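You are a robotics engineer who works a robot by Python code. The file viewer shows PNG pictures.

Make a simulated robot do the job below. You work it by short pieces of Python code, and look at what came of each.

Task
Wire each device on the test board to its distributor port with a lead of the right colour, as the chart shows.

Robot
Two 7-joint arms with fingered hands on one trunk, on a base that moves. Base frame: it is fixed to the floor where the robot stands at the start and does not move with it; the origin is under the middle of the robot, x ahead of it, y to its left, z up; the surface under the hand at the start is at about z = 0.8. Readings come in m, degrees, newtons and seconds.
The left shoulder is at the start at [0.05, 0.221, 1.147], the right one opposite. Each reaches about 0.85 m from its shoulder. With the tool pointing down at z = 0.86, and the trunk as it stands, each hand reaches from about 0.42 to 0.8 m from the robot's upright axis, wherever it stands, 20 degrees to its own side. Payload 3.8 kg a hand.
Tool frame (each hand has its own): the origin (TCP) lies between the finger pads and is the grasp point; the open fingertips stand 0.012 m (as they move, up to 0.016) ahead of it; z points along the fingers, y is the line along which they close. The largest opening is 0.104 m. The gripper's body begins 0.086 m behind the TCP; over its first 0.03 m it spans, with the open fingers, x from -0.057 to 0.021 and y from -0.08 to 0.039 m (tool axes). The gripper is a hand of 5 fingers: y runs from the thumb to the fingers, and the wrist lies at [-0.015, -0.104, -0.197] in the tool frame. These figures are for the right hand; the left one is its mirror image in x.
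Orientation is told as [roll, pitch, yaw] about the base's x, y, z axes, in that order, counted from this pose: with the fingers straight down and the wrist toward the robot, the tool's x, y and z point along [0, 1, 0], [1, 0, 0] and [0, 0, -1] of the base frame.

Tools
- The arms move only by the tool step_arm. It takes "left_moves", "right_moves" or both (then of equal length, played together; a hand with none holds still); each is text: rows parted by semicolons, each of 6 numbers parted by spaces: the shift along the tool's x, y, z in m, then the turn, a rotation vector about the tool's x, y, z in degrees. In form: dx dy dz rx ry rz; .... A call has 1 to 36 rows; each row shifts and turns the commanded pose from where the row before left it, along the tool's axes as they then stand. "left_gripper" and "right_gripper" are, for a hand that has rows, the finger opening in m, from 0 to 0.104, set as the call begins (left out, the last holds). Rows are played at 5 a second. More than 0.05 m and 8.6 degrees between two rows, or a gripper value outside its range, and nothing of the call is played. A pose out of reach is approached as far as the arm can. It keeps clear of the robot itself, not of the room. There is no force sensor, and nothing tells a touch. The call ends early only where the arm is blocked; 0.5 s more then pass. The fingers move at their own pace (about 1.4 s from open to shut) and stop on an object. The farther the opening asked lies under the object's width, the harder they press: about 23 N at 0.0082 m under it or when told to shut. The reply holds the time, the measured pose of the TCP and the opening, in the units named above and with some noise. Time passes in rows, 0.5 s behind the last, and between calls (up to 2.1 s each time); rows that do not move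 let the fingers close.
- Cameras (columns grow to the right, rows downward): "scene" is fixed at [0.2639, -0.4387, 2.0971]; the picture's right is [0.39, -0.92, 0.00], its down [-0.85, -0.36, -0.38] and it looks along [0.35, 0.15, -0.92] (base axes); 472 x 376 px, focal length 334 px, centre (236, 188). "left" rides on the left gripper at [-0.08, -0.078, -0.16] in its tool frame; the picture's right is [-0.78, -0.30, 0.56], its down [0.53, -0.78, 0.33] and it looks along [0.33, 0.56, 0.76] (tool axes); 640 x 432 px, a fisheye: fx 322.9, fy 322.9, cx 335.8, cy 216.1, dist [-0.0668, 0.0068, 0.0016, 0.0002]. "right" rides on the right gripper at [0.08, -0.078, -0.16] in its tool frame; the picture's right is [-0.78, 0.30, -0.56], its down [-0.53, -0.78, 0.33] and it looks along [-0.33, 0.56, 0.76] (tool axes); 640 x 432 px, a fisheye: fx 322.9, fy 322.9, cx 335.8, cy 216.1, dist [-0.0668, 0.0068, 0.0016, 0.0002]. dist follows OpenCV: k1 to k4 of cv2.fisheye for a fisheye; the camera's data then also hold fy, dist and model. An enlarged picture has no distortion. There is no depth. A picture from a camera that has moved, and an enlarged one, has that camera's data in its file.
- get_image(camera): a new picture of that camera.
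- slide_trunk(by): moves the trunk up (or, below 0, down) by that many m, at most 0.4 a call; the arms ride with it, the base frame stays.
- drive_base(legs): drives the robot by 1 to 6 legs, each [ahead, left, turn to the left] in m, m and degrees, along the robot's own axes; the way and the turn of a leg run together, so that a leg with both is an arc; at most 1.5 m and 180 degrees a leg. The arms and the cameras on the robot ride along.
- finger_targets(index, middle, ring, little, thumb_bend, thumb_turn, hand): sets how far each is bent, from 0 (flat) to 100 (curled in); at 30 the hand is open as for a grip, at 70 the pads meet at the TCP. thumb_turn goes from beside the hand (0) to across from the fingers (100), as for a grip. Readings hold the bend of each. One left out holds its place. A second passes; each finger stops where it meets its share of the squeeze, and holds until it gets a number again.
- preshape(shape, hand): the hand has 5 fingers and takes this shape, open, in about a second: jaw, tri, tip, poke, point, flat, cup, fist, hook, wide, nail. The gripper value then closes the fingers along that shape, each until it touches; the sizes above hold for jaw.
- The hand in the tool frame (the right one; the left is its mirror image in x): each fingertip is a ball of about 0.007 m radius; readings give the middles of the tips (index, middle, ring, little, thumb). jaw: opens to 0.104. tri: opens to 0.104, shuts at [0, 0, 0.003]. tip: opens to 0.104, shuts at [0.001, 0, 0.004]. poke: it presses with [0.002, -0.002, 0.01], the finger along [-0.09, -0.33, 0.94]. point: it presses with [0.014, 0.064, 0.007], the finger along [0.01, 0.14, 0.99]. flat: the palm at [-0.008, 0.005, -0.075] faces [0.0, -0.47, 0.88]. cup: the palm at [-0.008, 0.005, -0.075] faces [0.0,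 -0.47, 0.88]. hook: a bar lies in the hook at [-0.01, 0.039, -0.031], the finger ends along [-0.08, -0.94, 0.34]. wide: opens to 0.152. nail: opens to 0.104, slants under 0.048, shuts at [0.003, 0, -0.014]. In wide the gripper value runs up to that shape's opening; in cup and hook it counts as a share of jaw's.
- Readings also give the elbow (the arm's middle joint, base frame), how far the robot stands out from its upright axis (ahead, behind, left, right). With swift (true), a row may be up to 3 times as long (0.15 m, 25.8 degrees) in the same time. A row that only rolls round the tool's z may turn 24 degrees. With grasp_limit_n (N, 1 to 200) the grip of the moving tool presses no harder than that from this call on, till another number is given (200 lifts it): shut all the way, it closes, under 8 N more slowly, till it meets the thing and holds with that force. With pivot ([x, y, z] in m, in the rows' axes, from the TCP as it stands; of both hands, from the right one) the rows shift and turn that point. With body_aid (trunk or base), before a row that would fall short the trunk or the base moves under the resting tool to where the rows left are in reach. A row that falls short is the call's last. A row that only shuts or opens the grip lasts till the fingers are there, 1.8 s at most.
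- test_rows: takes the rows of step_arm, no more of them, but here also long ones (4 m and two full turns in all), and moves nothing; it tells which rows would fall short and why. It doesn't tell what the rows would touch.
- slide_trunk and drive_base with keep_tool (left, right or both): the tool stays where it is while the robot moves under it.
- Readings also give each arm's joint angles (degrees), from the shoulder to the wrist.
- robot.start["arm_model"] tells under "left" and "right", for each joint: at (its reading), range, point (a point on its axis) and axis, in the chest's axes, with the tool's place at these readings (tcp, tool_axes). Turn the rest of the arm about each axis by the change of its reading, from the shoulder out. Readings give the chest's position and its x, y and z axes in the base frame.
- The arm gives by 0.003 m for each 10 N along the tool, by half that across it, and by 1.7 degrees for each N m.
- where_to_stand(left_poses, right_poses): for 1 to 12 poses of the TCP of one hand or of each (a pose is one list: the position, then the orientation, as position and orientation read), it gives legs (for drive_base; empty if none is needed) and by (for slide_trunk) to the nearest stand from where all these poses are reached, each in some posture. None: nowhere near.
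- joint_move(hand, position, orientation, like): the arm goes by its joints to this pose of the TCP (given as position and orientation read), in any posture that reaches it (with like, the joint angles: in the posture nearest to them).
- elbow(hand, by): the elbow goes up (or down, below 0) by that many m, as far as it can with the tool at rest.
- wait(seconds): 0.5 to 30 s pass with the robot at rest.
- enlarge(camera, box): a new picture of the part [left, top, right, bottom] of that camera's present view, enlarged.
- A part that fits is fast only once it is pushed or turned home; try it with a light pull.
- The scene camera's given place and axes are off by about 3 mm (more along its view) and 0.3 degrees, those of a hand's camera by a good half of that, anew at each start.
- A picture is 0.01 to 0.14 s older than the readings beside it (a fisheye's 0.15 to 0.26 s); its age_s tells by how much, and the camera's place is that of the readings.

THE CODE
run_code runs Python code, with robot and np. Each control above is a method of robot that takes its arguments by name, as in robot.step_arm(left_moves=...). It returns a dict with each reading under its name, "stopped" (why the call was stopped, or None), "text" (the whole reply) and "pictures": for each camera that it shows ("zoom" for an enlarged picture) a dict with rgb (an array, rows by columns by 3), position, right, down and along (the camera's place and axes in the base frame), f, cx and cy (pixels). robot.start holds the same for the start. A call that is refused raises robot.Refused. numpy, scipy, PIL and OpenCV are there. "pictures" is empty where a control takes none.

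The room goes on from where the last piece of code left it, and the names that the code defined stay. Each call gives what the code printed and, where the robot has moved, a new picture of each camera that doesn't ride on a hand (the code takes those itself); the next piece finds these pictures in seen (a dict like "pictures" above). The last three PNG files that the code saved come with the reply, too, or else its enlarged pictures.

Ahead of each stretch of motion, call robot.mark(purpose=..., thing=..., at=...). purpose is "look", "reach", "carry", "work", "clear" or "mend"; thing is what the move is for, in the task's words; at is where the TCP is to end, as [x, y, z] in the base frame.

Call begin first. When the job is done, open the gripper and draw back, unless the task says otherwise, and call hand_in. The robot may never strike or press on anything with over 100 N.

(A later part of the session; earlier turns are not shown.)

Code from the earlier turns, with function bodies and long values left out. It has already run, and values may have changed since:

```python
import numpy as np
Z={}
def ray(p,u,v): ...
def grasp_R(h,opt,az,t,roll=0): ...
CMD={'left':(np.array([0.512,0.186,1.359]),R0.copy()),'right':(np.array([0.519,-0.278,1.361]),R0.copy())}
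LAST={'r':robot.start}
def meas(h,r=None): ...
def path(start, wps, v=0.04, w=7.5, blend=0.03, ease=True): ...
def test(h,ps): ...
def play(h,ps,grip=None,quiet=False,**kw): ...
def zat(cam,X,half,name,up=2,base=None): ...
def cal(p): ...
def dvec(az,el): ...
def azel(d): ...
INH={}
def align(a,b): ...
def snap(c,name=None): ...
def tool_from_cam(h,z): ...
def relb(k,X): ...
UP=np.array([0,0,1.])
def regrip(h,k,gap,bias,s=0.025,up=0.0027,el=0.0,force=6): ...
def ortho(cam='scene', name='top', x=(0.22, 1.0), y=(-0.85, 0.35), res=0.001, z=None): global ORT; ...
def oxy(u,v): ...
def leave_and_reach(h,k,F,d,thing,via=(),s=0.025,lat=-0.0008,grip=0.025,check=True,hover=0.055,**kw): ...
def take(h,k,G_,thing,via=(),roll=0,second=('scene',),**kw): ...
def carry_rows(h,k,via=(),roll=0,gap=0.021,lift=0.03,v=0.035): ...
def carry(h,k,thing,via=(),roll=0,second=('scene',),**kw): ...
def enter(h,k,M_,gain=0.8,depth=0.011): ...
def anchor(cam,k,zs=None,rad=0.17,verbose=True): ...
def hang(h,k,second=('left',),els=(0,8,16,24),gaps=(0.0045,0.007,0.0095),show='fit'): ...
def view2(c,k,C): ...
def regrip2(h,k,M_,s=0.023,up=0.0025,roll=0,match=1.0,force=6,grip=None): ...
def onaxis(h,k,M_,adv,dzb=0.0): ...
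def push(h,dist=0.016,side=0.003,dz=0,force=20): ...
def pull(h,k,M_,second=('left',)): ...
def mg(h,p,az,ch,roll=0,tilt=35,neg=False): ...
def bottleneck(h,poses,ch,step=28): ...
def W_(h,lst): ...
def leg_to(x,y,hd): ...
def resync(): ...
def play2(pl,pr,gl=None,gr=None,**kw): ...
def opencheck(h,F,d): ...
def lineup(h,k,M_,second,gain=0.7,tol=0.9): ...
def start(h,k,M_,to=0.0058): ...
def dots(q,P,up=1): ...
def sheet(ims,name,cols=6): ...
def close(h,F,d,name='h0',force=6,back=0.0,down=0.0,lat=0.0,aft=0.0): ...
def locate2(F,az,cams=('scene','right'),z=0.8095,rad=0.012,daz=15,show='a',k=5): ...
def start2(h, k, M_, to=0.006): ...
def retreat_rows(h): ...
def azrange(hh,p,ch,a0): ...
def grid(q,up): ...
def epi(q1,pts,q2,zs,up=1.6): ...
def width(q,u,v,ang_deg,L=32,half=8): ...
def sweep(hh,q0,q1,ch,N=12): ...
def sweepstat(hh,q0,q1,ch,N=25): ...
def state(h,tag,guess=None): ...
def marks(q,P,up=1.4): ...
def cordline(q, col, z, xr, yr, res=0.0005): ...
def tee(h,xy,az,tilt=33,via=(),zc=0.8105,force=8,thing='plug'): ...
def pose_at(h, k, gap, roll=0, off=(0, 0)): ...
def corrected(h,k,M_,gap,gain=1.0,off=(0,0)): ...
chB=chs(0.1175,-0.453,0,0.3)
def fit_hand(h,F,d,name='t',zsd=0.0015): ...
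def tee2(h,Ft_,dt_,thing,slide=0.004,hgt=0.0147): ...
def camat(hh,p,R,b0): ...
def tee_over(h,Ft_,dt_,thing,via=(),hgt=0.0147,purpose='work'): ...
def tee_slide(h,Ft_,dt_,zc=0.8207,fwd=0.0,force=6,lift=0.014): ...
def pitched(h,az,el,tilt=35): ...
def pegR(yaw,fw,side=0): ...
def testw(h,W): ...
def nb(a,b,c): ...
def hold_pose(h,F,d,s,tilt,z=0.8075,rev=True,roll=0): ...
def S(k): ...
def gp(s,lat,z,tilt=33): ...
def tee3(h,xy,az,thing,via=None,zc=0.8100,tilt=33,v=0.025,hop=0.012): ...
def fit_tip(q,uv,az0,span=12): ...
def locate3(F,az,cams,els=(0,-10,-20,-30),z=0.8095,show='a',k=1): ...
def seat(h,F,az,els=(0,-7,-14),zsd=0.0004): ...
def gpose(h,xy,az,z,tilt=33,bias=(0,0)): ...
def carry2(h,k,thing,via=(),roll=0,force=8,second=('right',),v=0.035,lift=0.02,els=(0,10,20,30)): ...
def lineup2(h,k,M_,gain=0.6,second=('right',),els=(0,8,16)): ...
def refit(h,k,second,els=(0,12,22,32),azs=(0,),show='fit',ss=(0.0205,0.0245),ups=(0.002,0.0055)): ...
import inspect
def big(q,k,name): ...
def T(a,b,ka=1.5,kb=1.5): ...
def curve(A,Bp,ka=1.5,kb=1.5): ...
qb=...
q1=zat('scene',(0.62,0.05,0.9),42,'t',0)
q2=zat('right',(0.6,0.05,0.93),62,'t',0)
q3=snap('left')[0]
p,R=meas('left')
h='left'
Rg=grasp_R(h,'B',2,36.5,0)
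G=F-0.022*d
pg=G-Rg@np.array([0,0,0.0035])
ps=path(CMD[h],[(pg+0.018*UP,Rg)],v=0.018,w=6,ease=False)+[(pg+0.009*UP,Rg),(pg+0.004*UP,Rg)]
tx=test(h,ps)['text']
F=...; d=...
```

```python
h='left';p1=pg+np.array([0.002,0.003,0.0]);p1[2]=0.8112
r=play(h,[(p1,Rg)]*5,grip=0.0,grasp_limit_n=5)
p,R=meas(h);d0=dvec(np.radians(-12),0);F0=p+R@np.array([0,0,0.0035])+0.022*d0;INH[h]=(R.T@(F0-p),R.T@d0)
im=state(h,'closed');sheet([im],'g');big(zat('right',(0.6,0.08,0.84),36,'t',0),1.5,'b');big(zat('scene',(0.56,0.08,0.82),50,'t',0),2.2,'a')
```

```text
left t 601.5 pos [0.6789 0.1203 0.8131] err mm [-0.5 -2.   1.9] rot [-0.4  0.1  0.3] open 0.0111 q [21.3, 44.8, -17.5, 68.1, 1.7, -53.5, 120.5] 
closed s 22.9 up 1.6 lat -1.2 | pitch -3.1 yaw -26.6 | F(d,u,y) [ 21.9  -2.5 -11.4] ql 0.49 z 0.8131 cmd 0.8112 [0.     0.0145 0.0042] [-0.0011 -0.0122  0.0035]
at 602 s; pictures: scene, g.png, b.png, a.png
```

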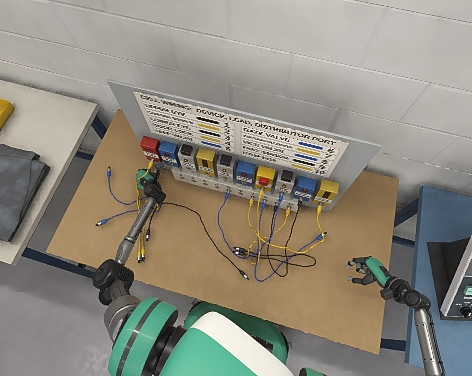

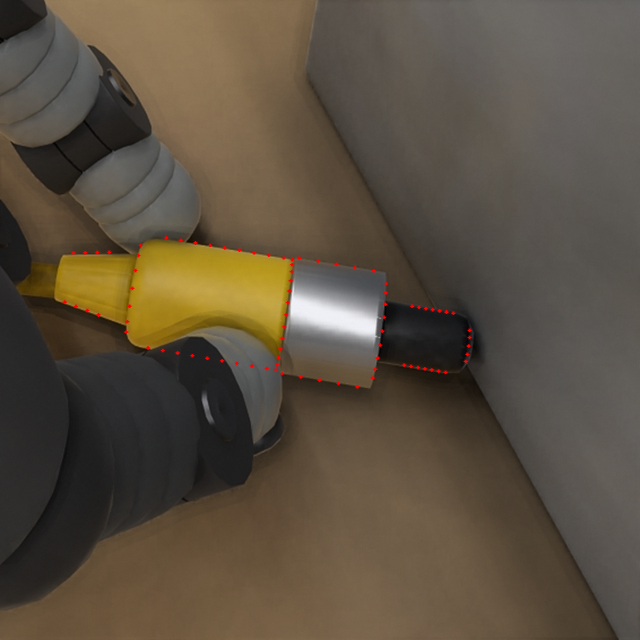

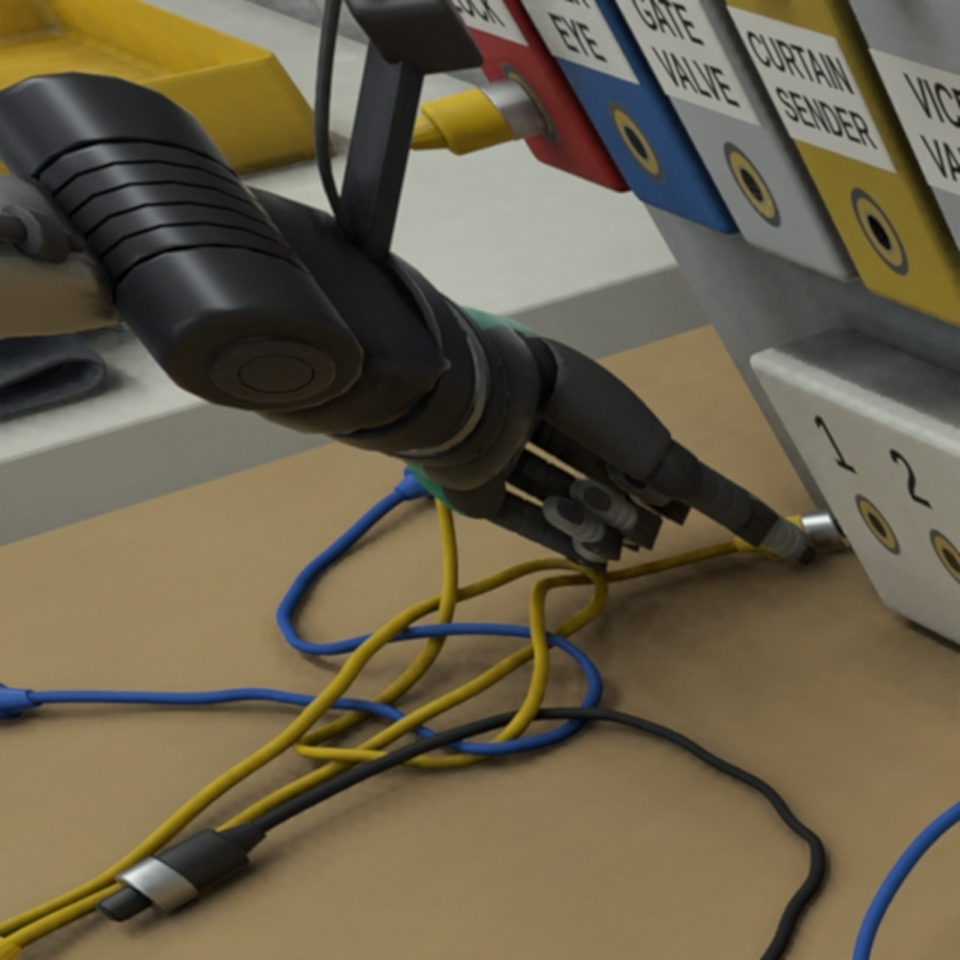

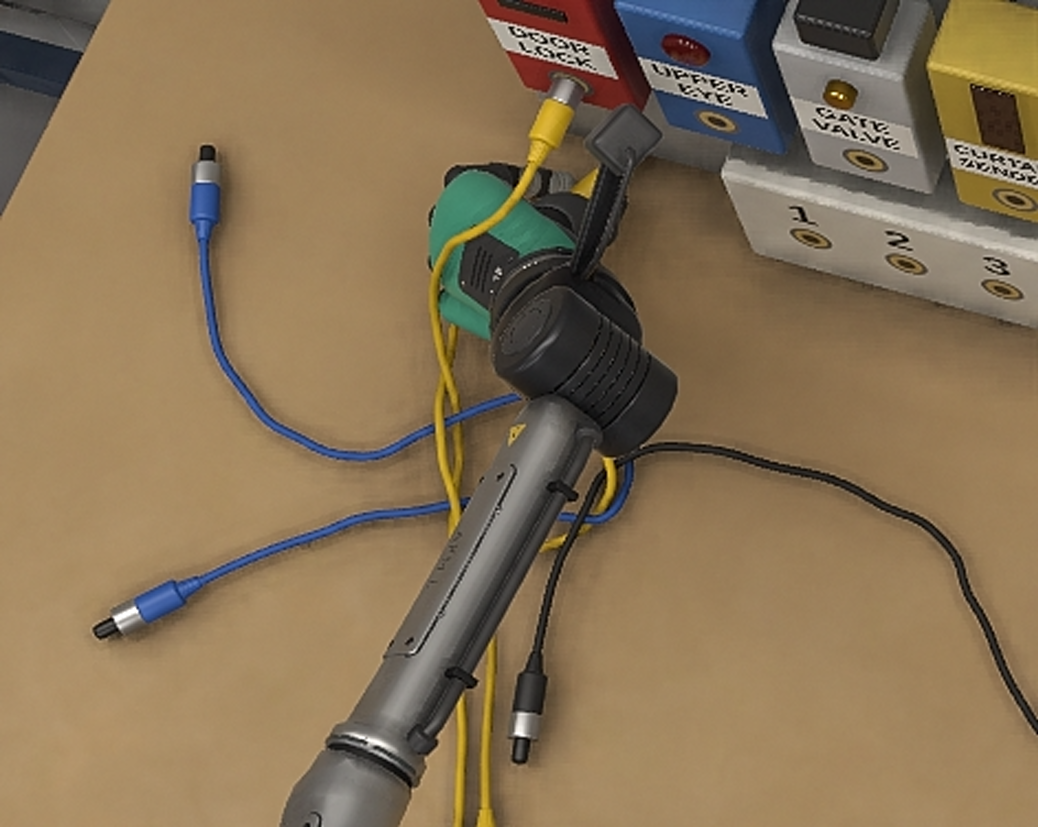

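```python
h='left'
def dp(x,y,az,tl,z=0.8083):
    R_=grasp_R(h,'B',az,tl,0);return np.array([x,y,z])-R_@np.array([0,0,0.0035]),R_
W=[dp(0.657,0.092,-16,34),dp(0.642,0.04,-42,29),dp(0.632,-0.03,-58,28),dp(0.63,-0.10,-58,28)]
ps=path(CMD[h],W,v=0.02,w=6,blend=0.02)
print([round(mg(h,w[0],a,chB,tilt=29)) for w,a in zip(W,(-16,-42,-58,-58))])
for p_,R_ in ps[::3]:print(np.round(p_,3),np.round(p_+R_@np.array([-0.08,-0.078,-0.16]),3))
tx=test(h,ps)['text'];print(len(ps),tx)
if tx.startswith('every'):
    robot.mark(purpose='carry',thing='free plug of the yellow DOOR LOCK lead toward port 4',at=ps[-1][0].tolist())
    play(h,ps,grip=0.0,grasp_limit_n=5)
    im=state(h,'dragged');sheet([im],'g');ortho('scene','top',x=(0.25,0.8),y=(-0.45,0.4));big(zat('right',(0.58,0.0,0.84),50,'t',0),1.5,'b')
```

```text
[63, 62, 57, 48]
[0.676 0.118 0.811] [0.645 0.04  0.988]
[0.654 0.089 0.811] [0.609 0.021 0.989]
[0.645 0.055 0.811] [ 0.59  -0.002  0.989]
[0.636 0.006 0.811] [ 0.572 -0.039  0.99 ]
[ 0.63  -0.051  0.811] [ 0.562 -0.088  0.99 ]
[ 0.629 -0.099  0.811] [ 0.561 -0.136  0.99 ]
16 every row is in reach
left fingertips at the last pose, as now bent (base frame): [[0.643, -0.094, 0.808], [0.61, -0.076, 0.853], [0.597, -0.061, 0.853], [0.591, -0.05, 0.853], [0.62, -0.109, 0.81]]
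left t 605.6 pos [ 0.6298 -0.0985  0.8135] err mm [0.7 0.1 2.1] rot [-0.4  0.   0.5] open 0.0062 q [10.0, 62.8, -30.4, 97.5, 31.2, -33.1, 80.7] 
dragged s 23.4 up 2.0 lat -1.3 | pitch 3.6 yaw -12.3 | F(d,u,y) [24.4  0.6 -6.3] ql 0.45 z 0.8135 cmd 0.8114 [-0.0001  0.0141  0.005 ] [ 0.     -0.0116  0.0021]
at 608 s; pictures: scene, g.png, top.png, b.png
```

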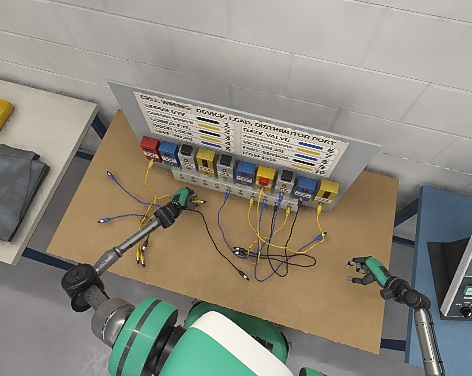

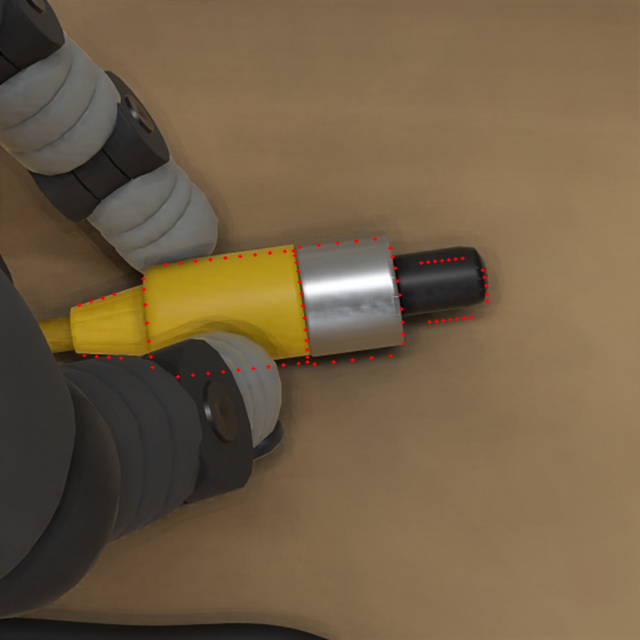

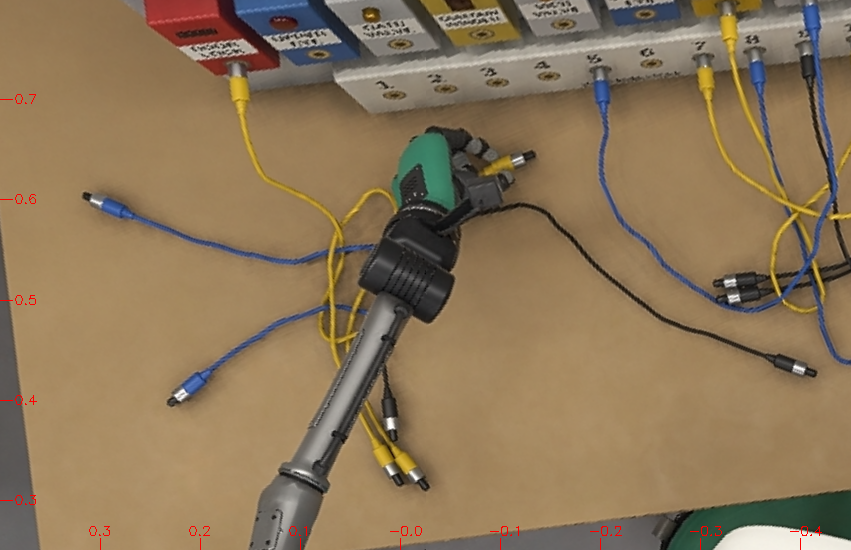

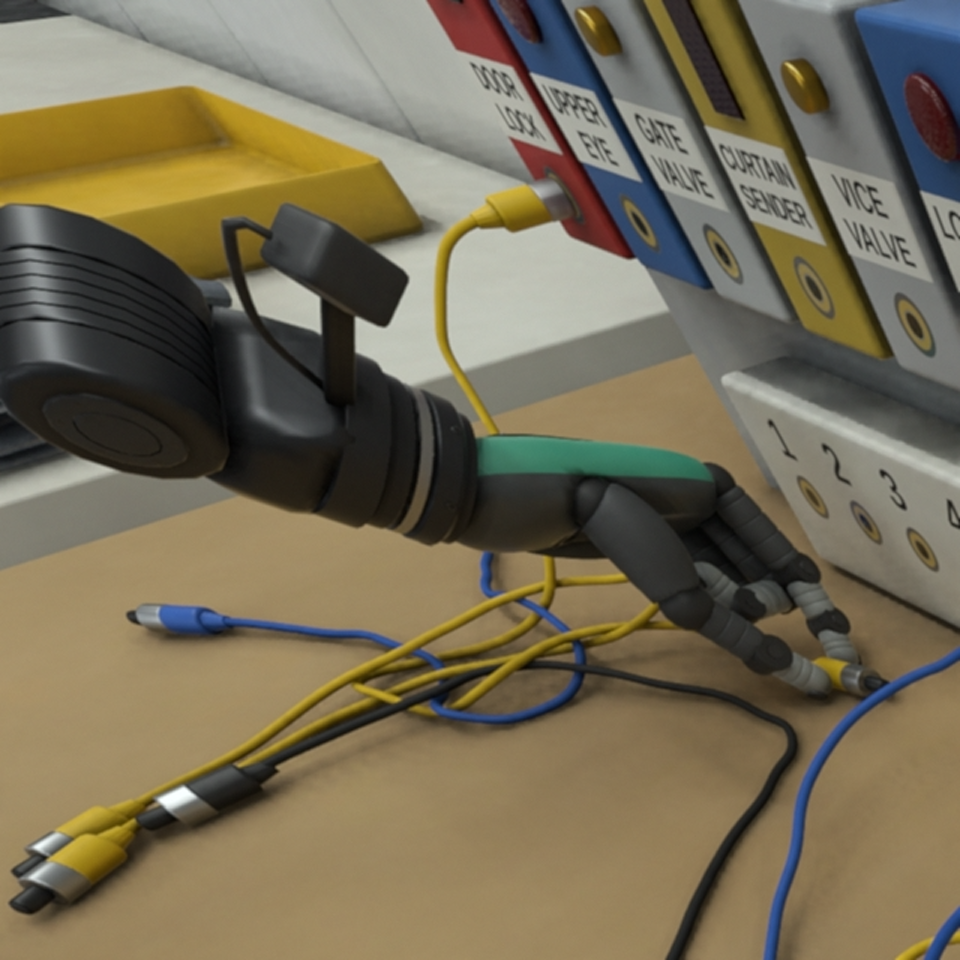

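```python
h='left'
im=state(h,'now',None)
q=cal(zat('left',(0.60,-0.10,0.805),80,'t',0))
for yr in[(-0.095,-0.075),(-0.11,-0.09),(-0.125,-0.105)]:print(yr,cordline(q,'k',0.8043,(0.575,0.607),yr))
ortho('left','o',x=(0.54,0.68),y=(-0.19,-0.03),res=0.0002,z=0.8043);sheet([im],'g')
pc,_=tool_from_cam(h,Z['h0']);print(pc-CMD[h][0])
```

```text
now s 23.5 up 1.3 lat -0.4 | pitch 5.6 yaw -11.0 | F(d,u,y) [24.7  0.8 -4.9] ql 0.58 z 0.8135 cmd 0.8114 [-0.0001  0.0141  0.005 ] [ 0.     -0.0116  0.0021]
(-0.095, -0.075) (array([ 0.5955, -0.0846]), array([ 0.9497, -0.3132]), np.float64(0.005816239571650378))
(-0.11, -0.09) (array([ 0.5961, -0.0979]), array([0.9356, 0.353 ]), np.float64(0.005269591949774954))
(-0.125, -0.105) (array([ 0.594 , -0.1139]), array([ 0.0572, -0.9984]), np.float64(0.002831528410942702))
[ 0.0027 -0.0021  0.001 ]
at 608 s; pictures: o.png, g.png
```

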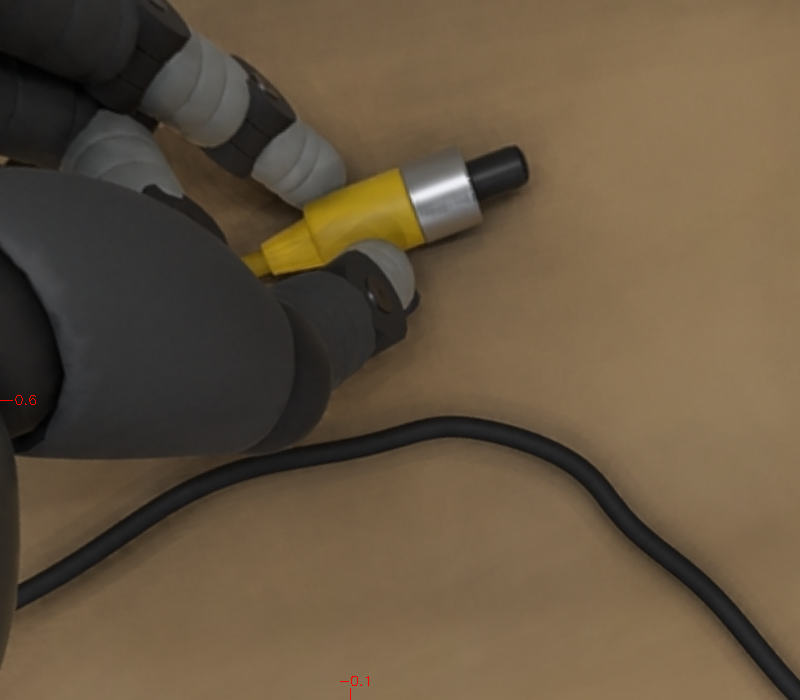

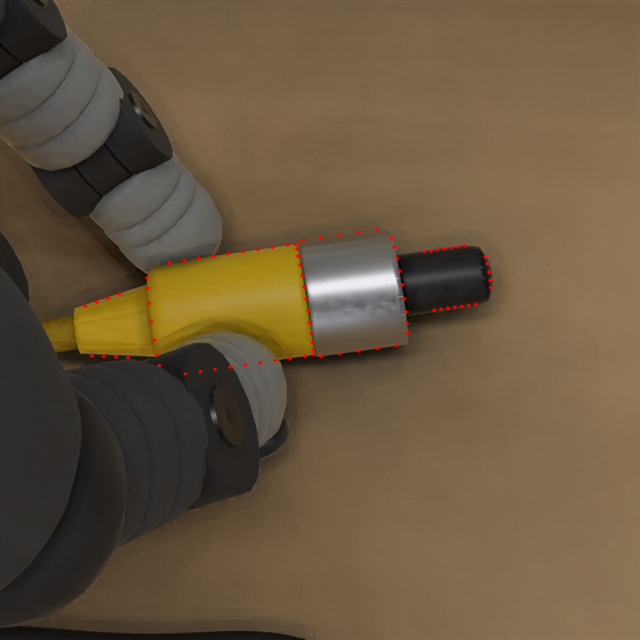

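```python
h='left';c=np.array([0,0,0.0035])
def cordtee(h,xy,az,thing,bias=(0,0),z1=0.8195,z2=0.8150,hop=0.826,via=None,v=0.02,tilt=33):
    p,Rg=gpose(h,xy,az,z1,tilt=tilt,bias=np.array(bias));p0,Ra=CMD[h]
    ps=path(CMD[h],(via if via is not None else [(np.r_[p0[:2],max(hop,p0[2])],Ra)])+[(np.r_[p[:2],hop],Rg)],v=v,w=7,blend=0.008,ease=False)+[(np.r_[p[:2],z1+0.001],Rg)]
    tx=test(h,ps)['text']
    if not tx.startswith('every'):print(tx);return
    robot.mark(purpose='work',thing=thing+', rested on a cord to grip it deeper',at=np.r_[p[:2],z2].tolist())
    play(h,ps,quiet=True);p2=np.r_[p[:2],z2]
    play(h,[(0.5*(p+p2),Rg),(p2,Rg),(p2,Rg)],grip=0.0,grasp_limit_n=1.2,quiet=True);im=state(h,'slid');sheet([im],'g')
cordtee(h,(0.5908,-0.103),-52,'free plug of the yellow DOOR LOCK lead',bias=(0.002,-0.002))
```

```text
slid s 23.9 up -0.1 lat -0.1 | pitch -0.2 yaw -12.5 | F(d,u,y) [25.3 -3.1 -5.3] ql 0.57 z 0.8154 cmd 0.8150 [-0.001   0.0146  0.0049] [-0.0013 -0.0114  0.0039]
at 611 s; pictures: scene, g.png
```

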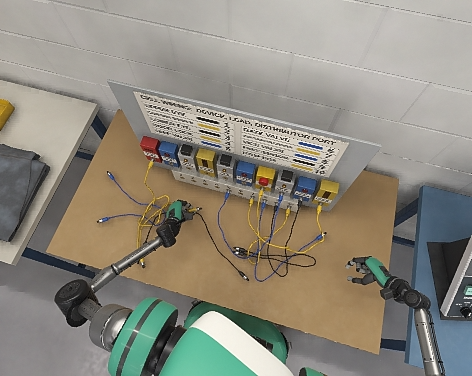

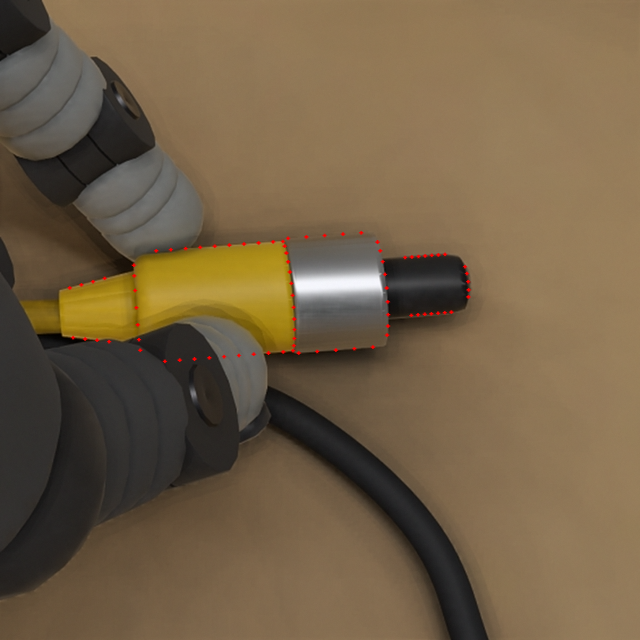

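```python
ortho('left','o',x=(0.52,0.66),y=(-0.20,-0.04),res=0.0002,z=0.8043)
pc,Rc=tool_from_cam(h,Z['h0']);print(pc-CMD[h][0],pc+Rc@INH[h][0]-0.022*Rc@INH[h][1],azel(Rc@INH[h][1]))
big(zat('right',(0.59,-0.10,0.815),25,'t',0),1.5,'b')
```

```text
[ 0.003  -0.0004 -0.0006] [ 0.5932 -0.1028  0.8113] [-53.6  -2.1]
at 612 s; pictures: o.png, b.png
```

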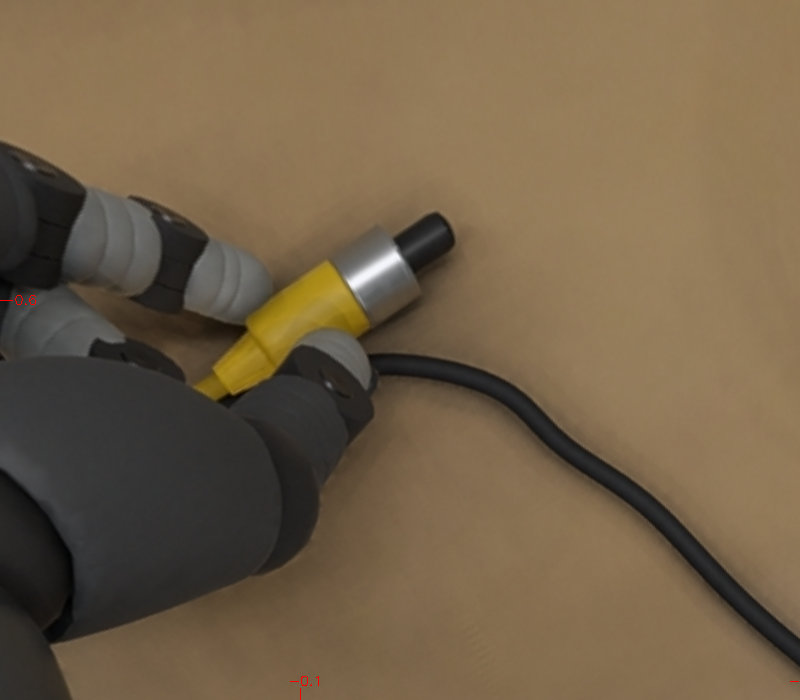

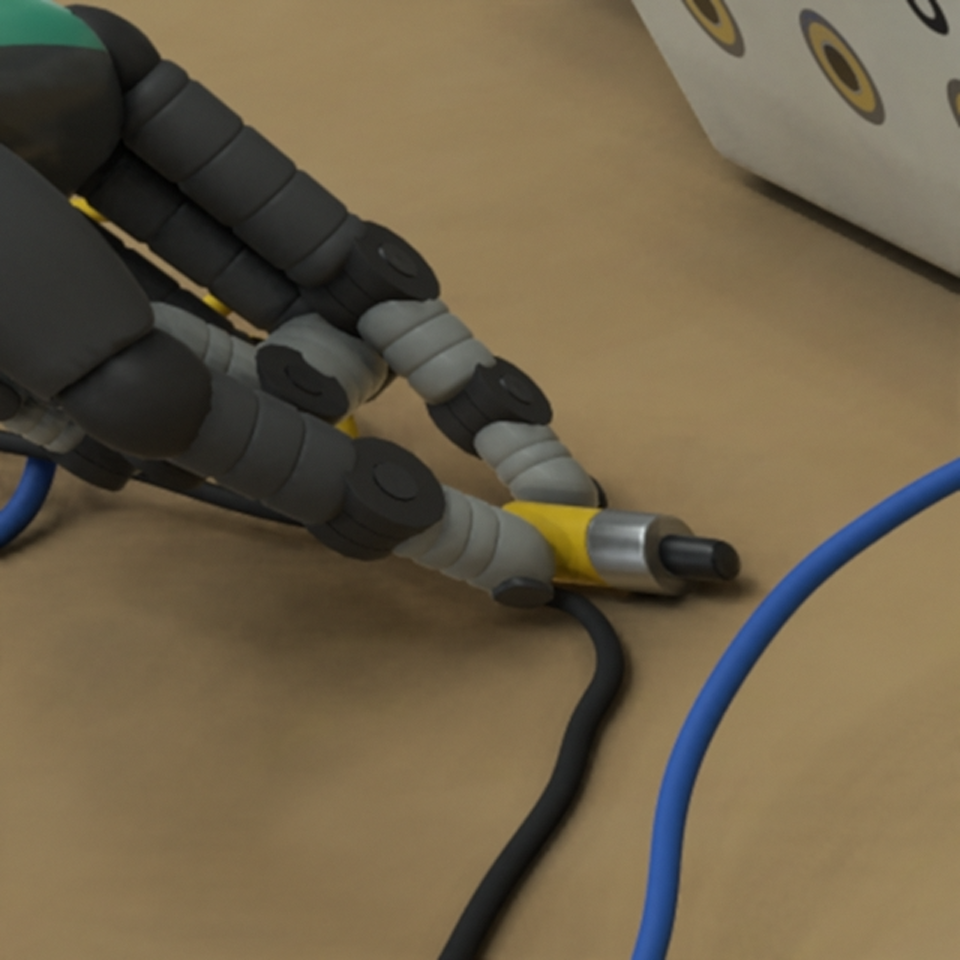

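```python
h='left'
play(h,[CMD[h]],grip=0.0,grasp_limit_n=4,quiet=True)
cordtee(h,(0.5850,-0.1035),-45,'free plug of the yellow DOOR LOCK lead',bias=(0.003,-0.0004),hop=0.8235,z1=0.8195,z2=0.8150,v=0.012)
ortho('left','o',x=(0.52,0.66),y=(-0.20,-0.04),res=0.0002,z=0.8043);big(zat('right',(0.59,-0.10,0.815),25,'t',0),1.5,'b')
```

```text
slid s 25.5 up 2.9 lat -3.3 | pitch -8.7 yaw -24.8 | F(d,u,y) [ 23.8  -3.8 -14. ] ql 0.25 z 0.8186 cmd 0.8150 [-0.0008  0.0109  0.0048] [-0.0009 -0.008   0.001 ]
at 616 s; pictures: scene, g.png, o.png, b.png
```

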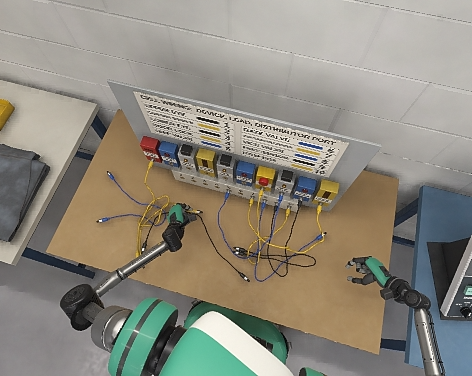

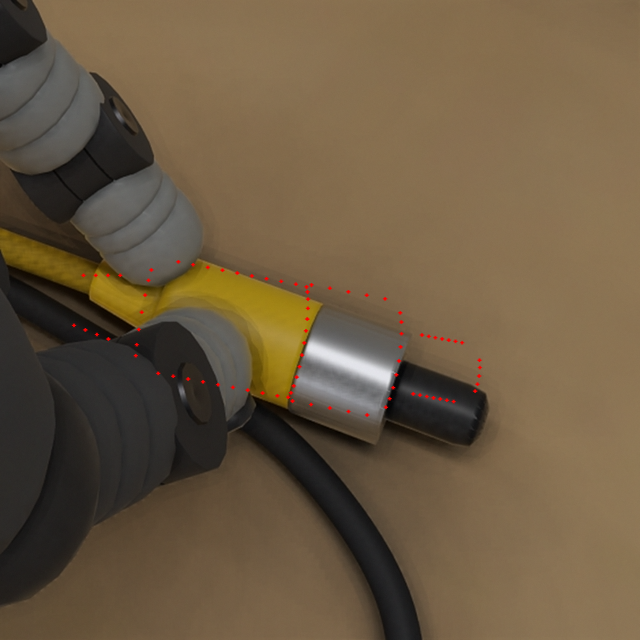

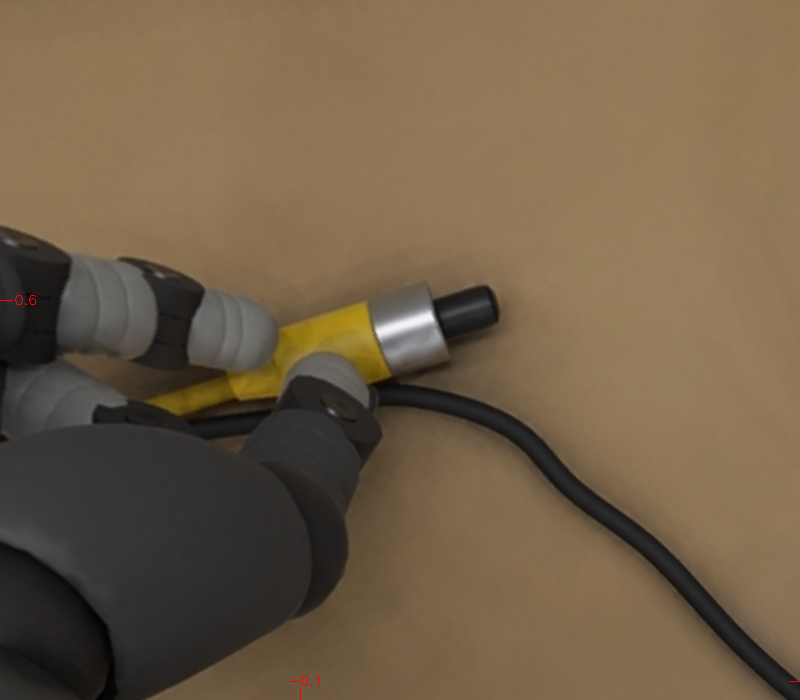

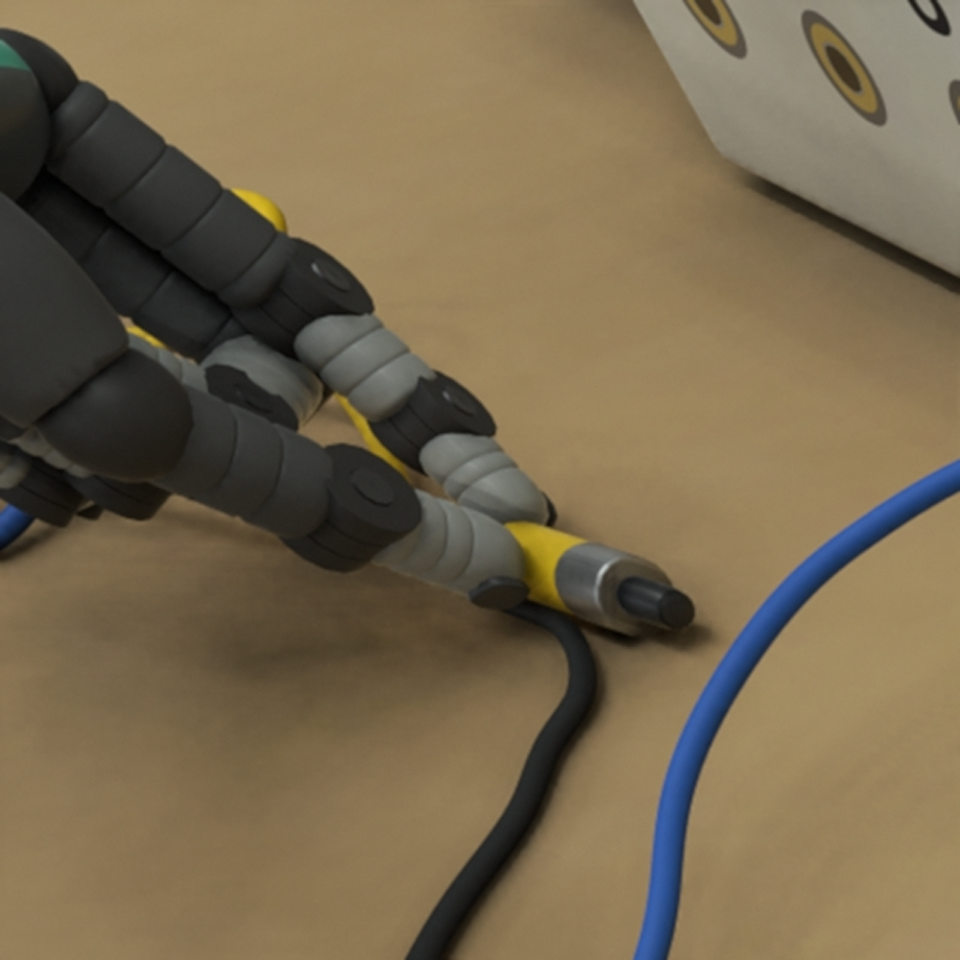

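```python
import types,os,linecache
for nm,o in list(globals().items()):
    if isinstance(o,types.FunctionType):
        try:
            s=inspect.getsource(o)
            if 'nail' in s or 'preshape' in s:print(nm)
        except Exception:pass
hits=[]
for k_,v in linecache.cache.items():
    if len(v)==4 and not k_.endswith('.py'):
        for l in v[2]:
            if 'preshape' in l or 'nail' in l:hits.append((k_,l.strip()[:220]))
for x in hits:print(x)
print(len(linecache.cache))
```

```text
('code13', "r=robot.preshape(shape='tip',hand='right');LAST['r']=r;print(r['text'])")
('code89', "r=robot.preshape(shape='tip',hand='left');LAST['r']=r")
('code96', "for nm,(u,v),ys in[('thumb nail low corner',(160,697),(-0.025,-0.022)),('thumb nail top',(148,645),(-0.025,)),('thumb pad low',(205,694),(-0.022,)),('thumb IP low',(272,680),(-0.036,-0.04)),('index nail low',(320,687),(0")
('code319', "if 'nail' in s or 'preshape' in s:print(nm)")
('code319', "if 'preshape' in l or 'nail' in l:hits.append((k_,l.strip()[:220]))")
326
at 616 s; pictures: none, as the robot has not moved
```

```python
h='left';p0,Ra=CMD[h];p0=np.r_[p0[:2],0.8165];lf=dvec(np.radians(18),0)
Rn=grasp_R(h,'B',-66,16,0)
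ps=[(p0+0.005*lf,Ra),(p0+0.011*lf,Ra),(p0+0.014*lf+0.001*UP,Ra),(p0+0.013*lf+0.010*UP,Ra)]
ps+=path(ps[-1],[(np.array([0.602,-0.103,0.842]),Rn)],v=0.015,w=7,ease=False)
tx=test(h,ps)['text'];print(len(ps),tx)
robot.mark(purpose='mend',thing='free plug of the yellow DOOR LOCK lead, slipped from the pinch',at=ps[-1][0].tolist())
play(h,ps,quiet=True)
r=robot.preshape(shape='nail',hand='left');LAST['r']=r;print(r['left_opening'],r['left_fingertips'])
q=zat('left',(0.6,-0.105,0.82),110,'t',0);big(q,1.5,'a');big(zat('right',(0.59,-0.10,0.84),36,'t',0),1.5,'b')
```

```text
10 every row is in reach
left fingertips at the last pose, as now bent (base frame): [[0.614, -0.102, 0.839], [0.591, -0.086, 0.889], [0.581, -0.07, 0.892], [0.575, -0.059, 0.894], [0.595, -0.109, 0.841]]
0.0959 [[0.0002, 0.0549, 0.0032], [0.0084, -0.0043, -0.0471], [0.0247, -0.0078, -0.0556], [0.0352, -0.0084, -0.062], [0.0003, -0.0581, 0.0024]]
at 620 s; pictures: scene, a.png, b.png
```

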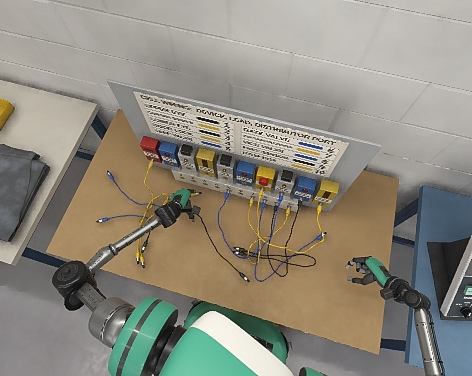

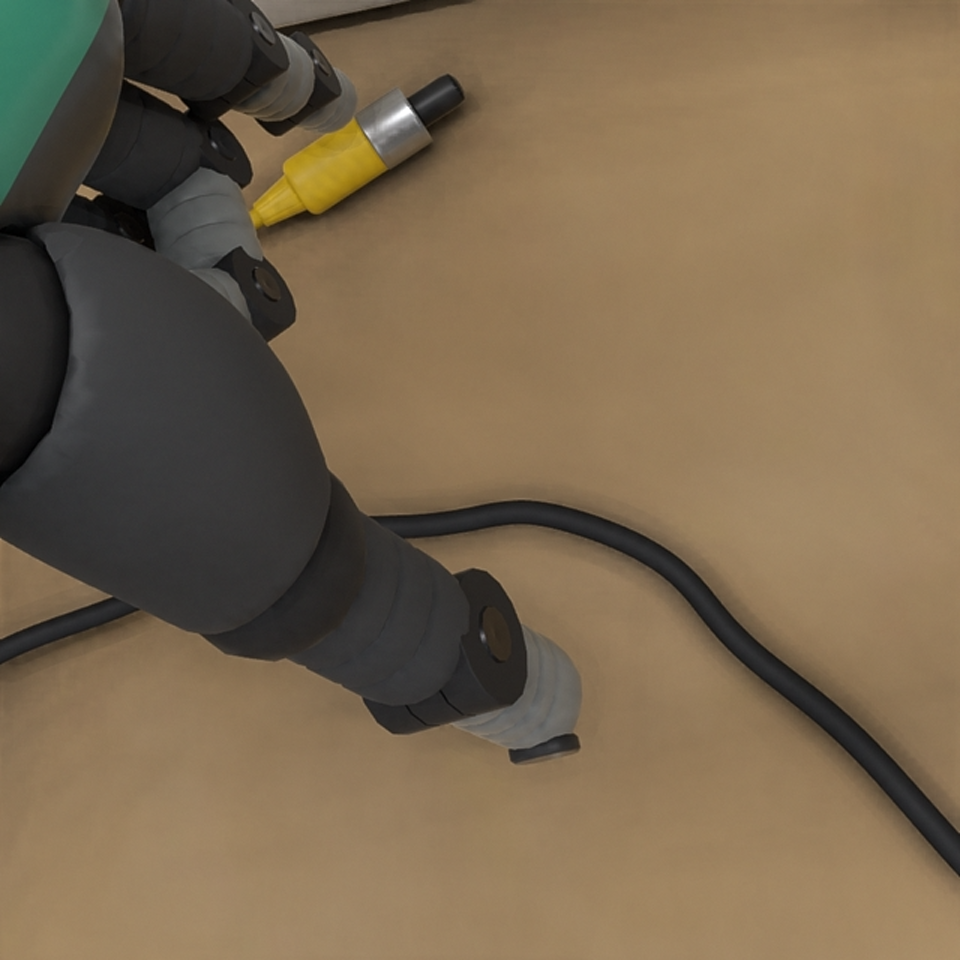

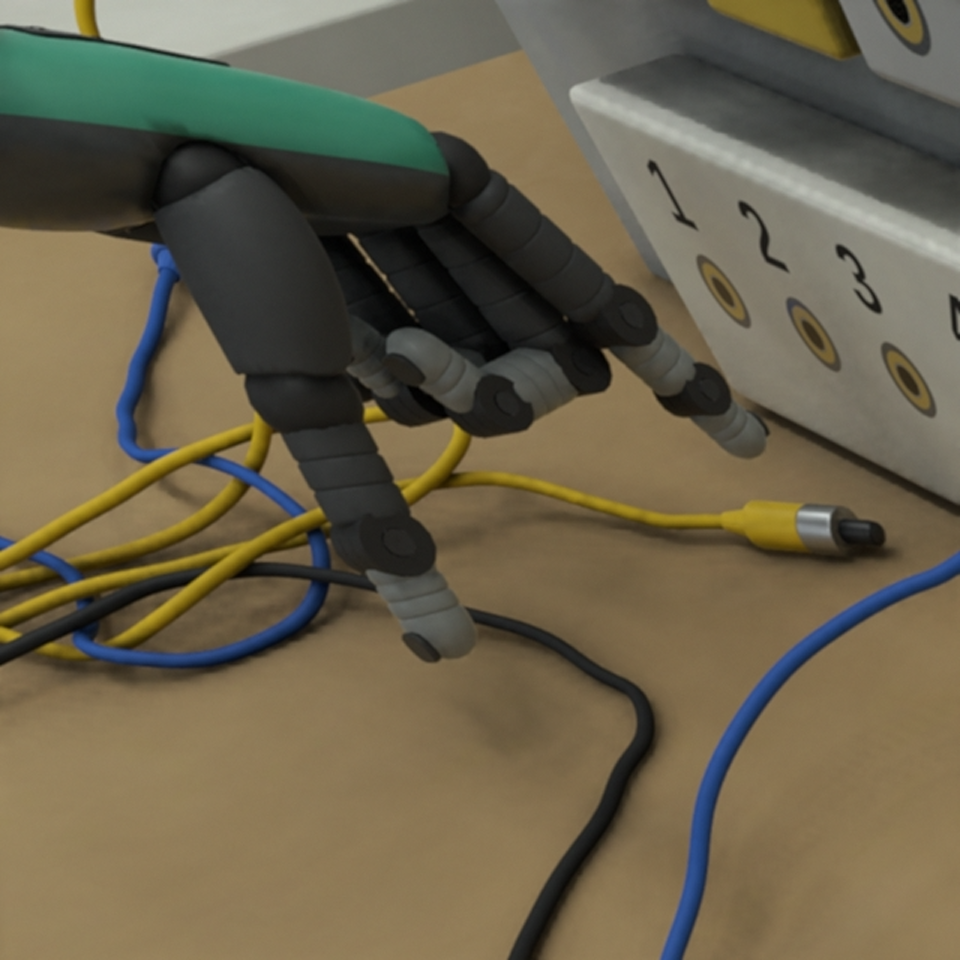

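```python
h='left'
qq=cal(q);F,d=fit_tip(qq,(456/1.5,88/1.5),-50,span=16)
G=F-0.022*d;az=azel(d)[0];Rn=grasp_R(h,'B',az,16,0);cn=np.array([0,0,-0.008])
ph=G+0.026*UP-Rn@cn;print(G,ph,ph+Rn@np.array([-0.08,-0.078,-0.16]),ph+Rn@np.array([0,0.05,-0.045]),mg(h,G,az,chB,tilt=16))
```

```text
partner [ 0.6677 -0.0887  0.8096] [-55.   -0.5] ql 0.83
[ 0.6551 -0.0707  0.8098] [ 0.6563 -0.0725  0.8281] [ 0.6112 -0.1441  1.004 ] [ 0.6902 -0.0336  0.8714] 53.81202334356635
at 620 s; pictures: g.png
```

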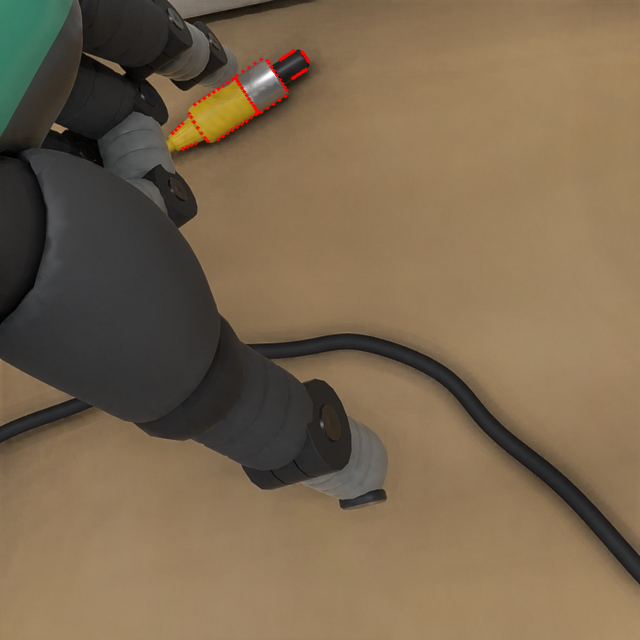

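```python
h='left';Rn=grasp_R(h,'B',-48,16,0);ph=np.array([0.634,-0.082,0.832])
ps=path(CMD[h],[(ph,Rn)],v=0.007,w=4)
robot.mark(purpose='mend',thing='free plug of the yellow DOOR LOCK lead',at=[0.655,-0.072,0.803])
r=play(h,ps+[ps[-1]],grip=0.025);print(r['left_fingertips'])
qa=cal(zat('left',ph+0.02*UP,120,'t',0));qb=cal(zat('right',ph+0.02*UP,28,'t',0));big(qa,1.5,'a');big(qb,1.5,'b')
```

```text
left t 621.6 pos [ 0.6341 -0.0837  0.8323] err mm [ 0.1 -1.7  0.3] rot [-0.4  0.   0.2] open 0.0265 q [16.2, 58.2, -29.8, 100.6, 23.8, -57.6, 83.8] 
[[-0.0015, 0.0196, -0.0134], [0.0085, -0.004, -0.0473], [0.0247, -0.0078, -0.0556], [0.0352, -0.0084, -0.062], [-0.0024, -0.0216, -0.0148]]
at 622 s; pictures: scene, a.png, b.png
```

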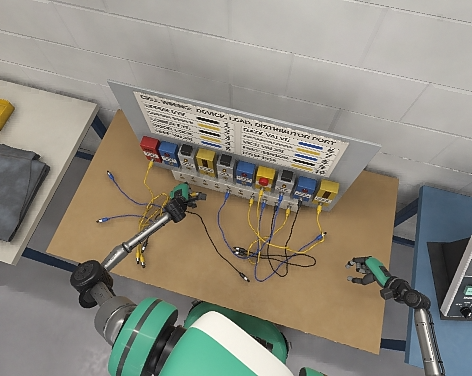

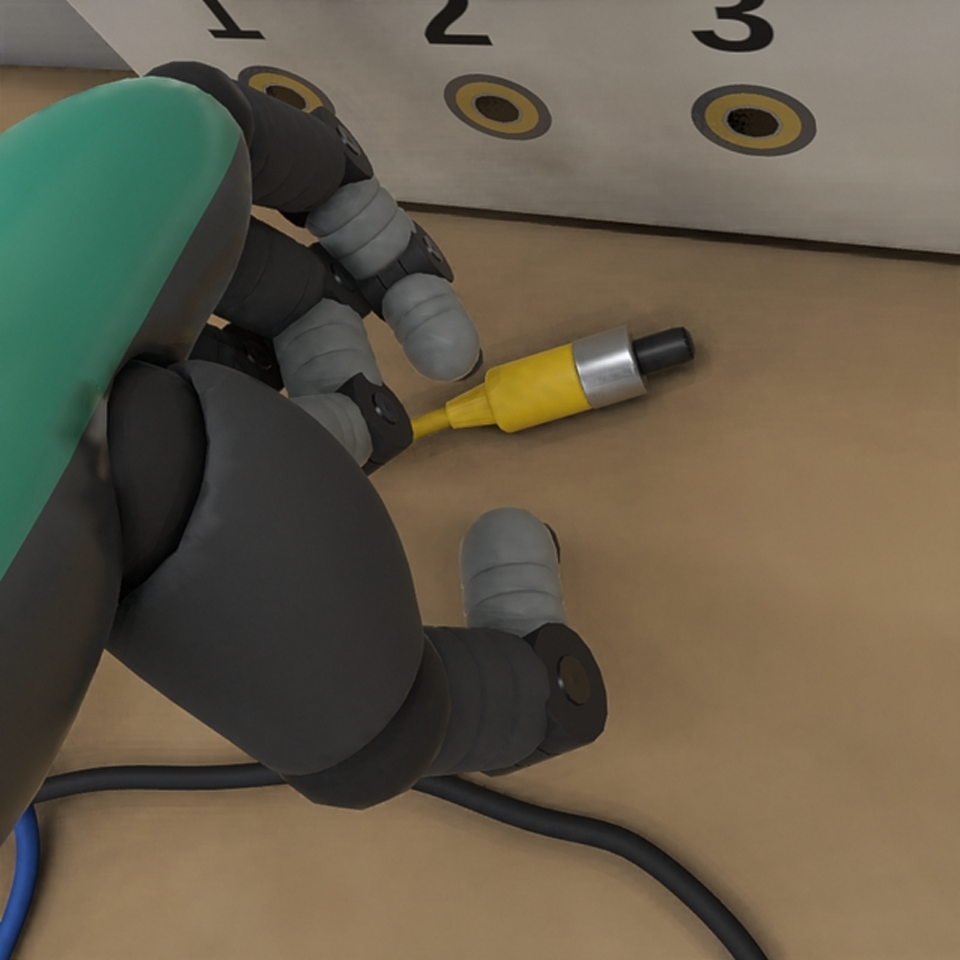

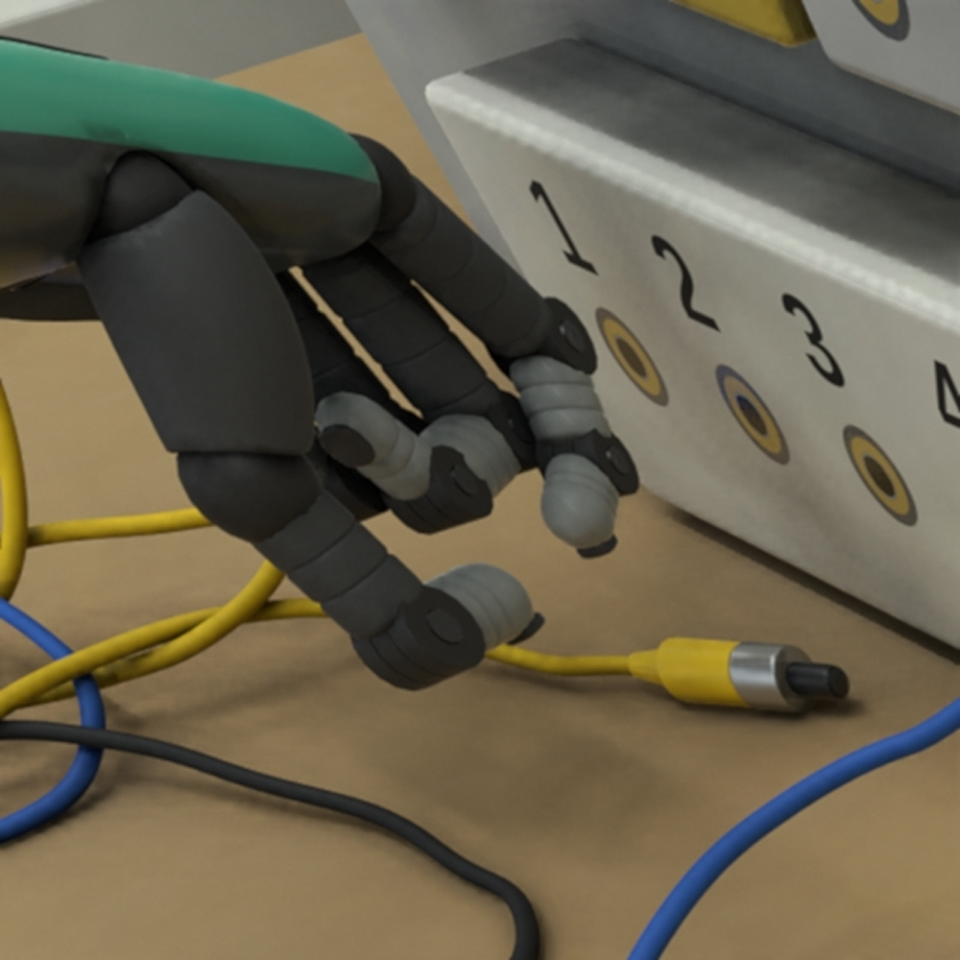

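```python
p,R=tool_from_cam('left',Z['t']) if 0 else meas('left')
for nm,a,b in[('thumb ball',(510,555),(495,600)),('thumb nail front corner',(555,530),(542,618)),('index ball',(443,340),(580,510)),('index nail front corner',(482,358),(615,543)),('index PIP out',(365,150),(590,335)),('index DIP out',(448,262),(635,470)),('thumb IP cap',(573,680),(445,623)),('mid DIP cap',(383,405),(455,472))]:
    X,e=T(a,b);print(nm,np.round(R.T@(X-p)*1e3,1),'%.4f'%e[0],X)
qa=cal(zat('left',p+R@np.array([0,0,-0.012]),50,'t',0));qb2=cal(zat('right',p+R@np.array([0,0,-0.012]),14,'t',0));big(qa,1.5,'a');big(qb2,1.5,'b')
```

```text
thumb ball [ -0.4 -20.2 -17. ] 0.0003 [ 0.6162 -0.094   0.8488]
thumb nail front corner [ -5.7 -18.  -10.3] 0.0003 [ 0.6225 -0.0977  0.8439]
index ball [ -0.6  21.6 -16.3] 0.0001 [ 0.6474 -0.0662  0.848 ]
index nail front corner [-3.5 19.  -8.7] 0.0006 [ 0.6488 -0.0716  0.8416]
index PIP out [-10.8  50.3 -39. ] 0.0015 [ 0.6711 -0.0494  0.8725]
index DIP out [ -7.2  36.5 -16. ] 0.0010 [ 0.6629 -0.0609  0.8494]
thumb IP cap [ -6.6 -43.2 -22.5] 0.0001 [ 0.6022 -0.1127  0.8559]
mid DIP cap [  4.    4.5 -35. ] 0.0006 [ 0.6284 -0.0705  0.8647]
at 622 s; pictures: a.png, b.png
```

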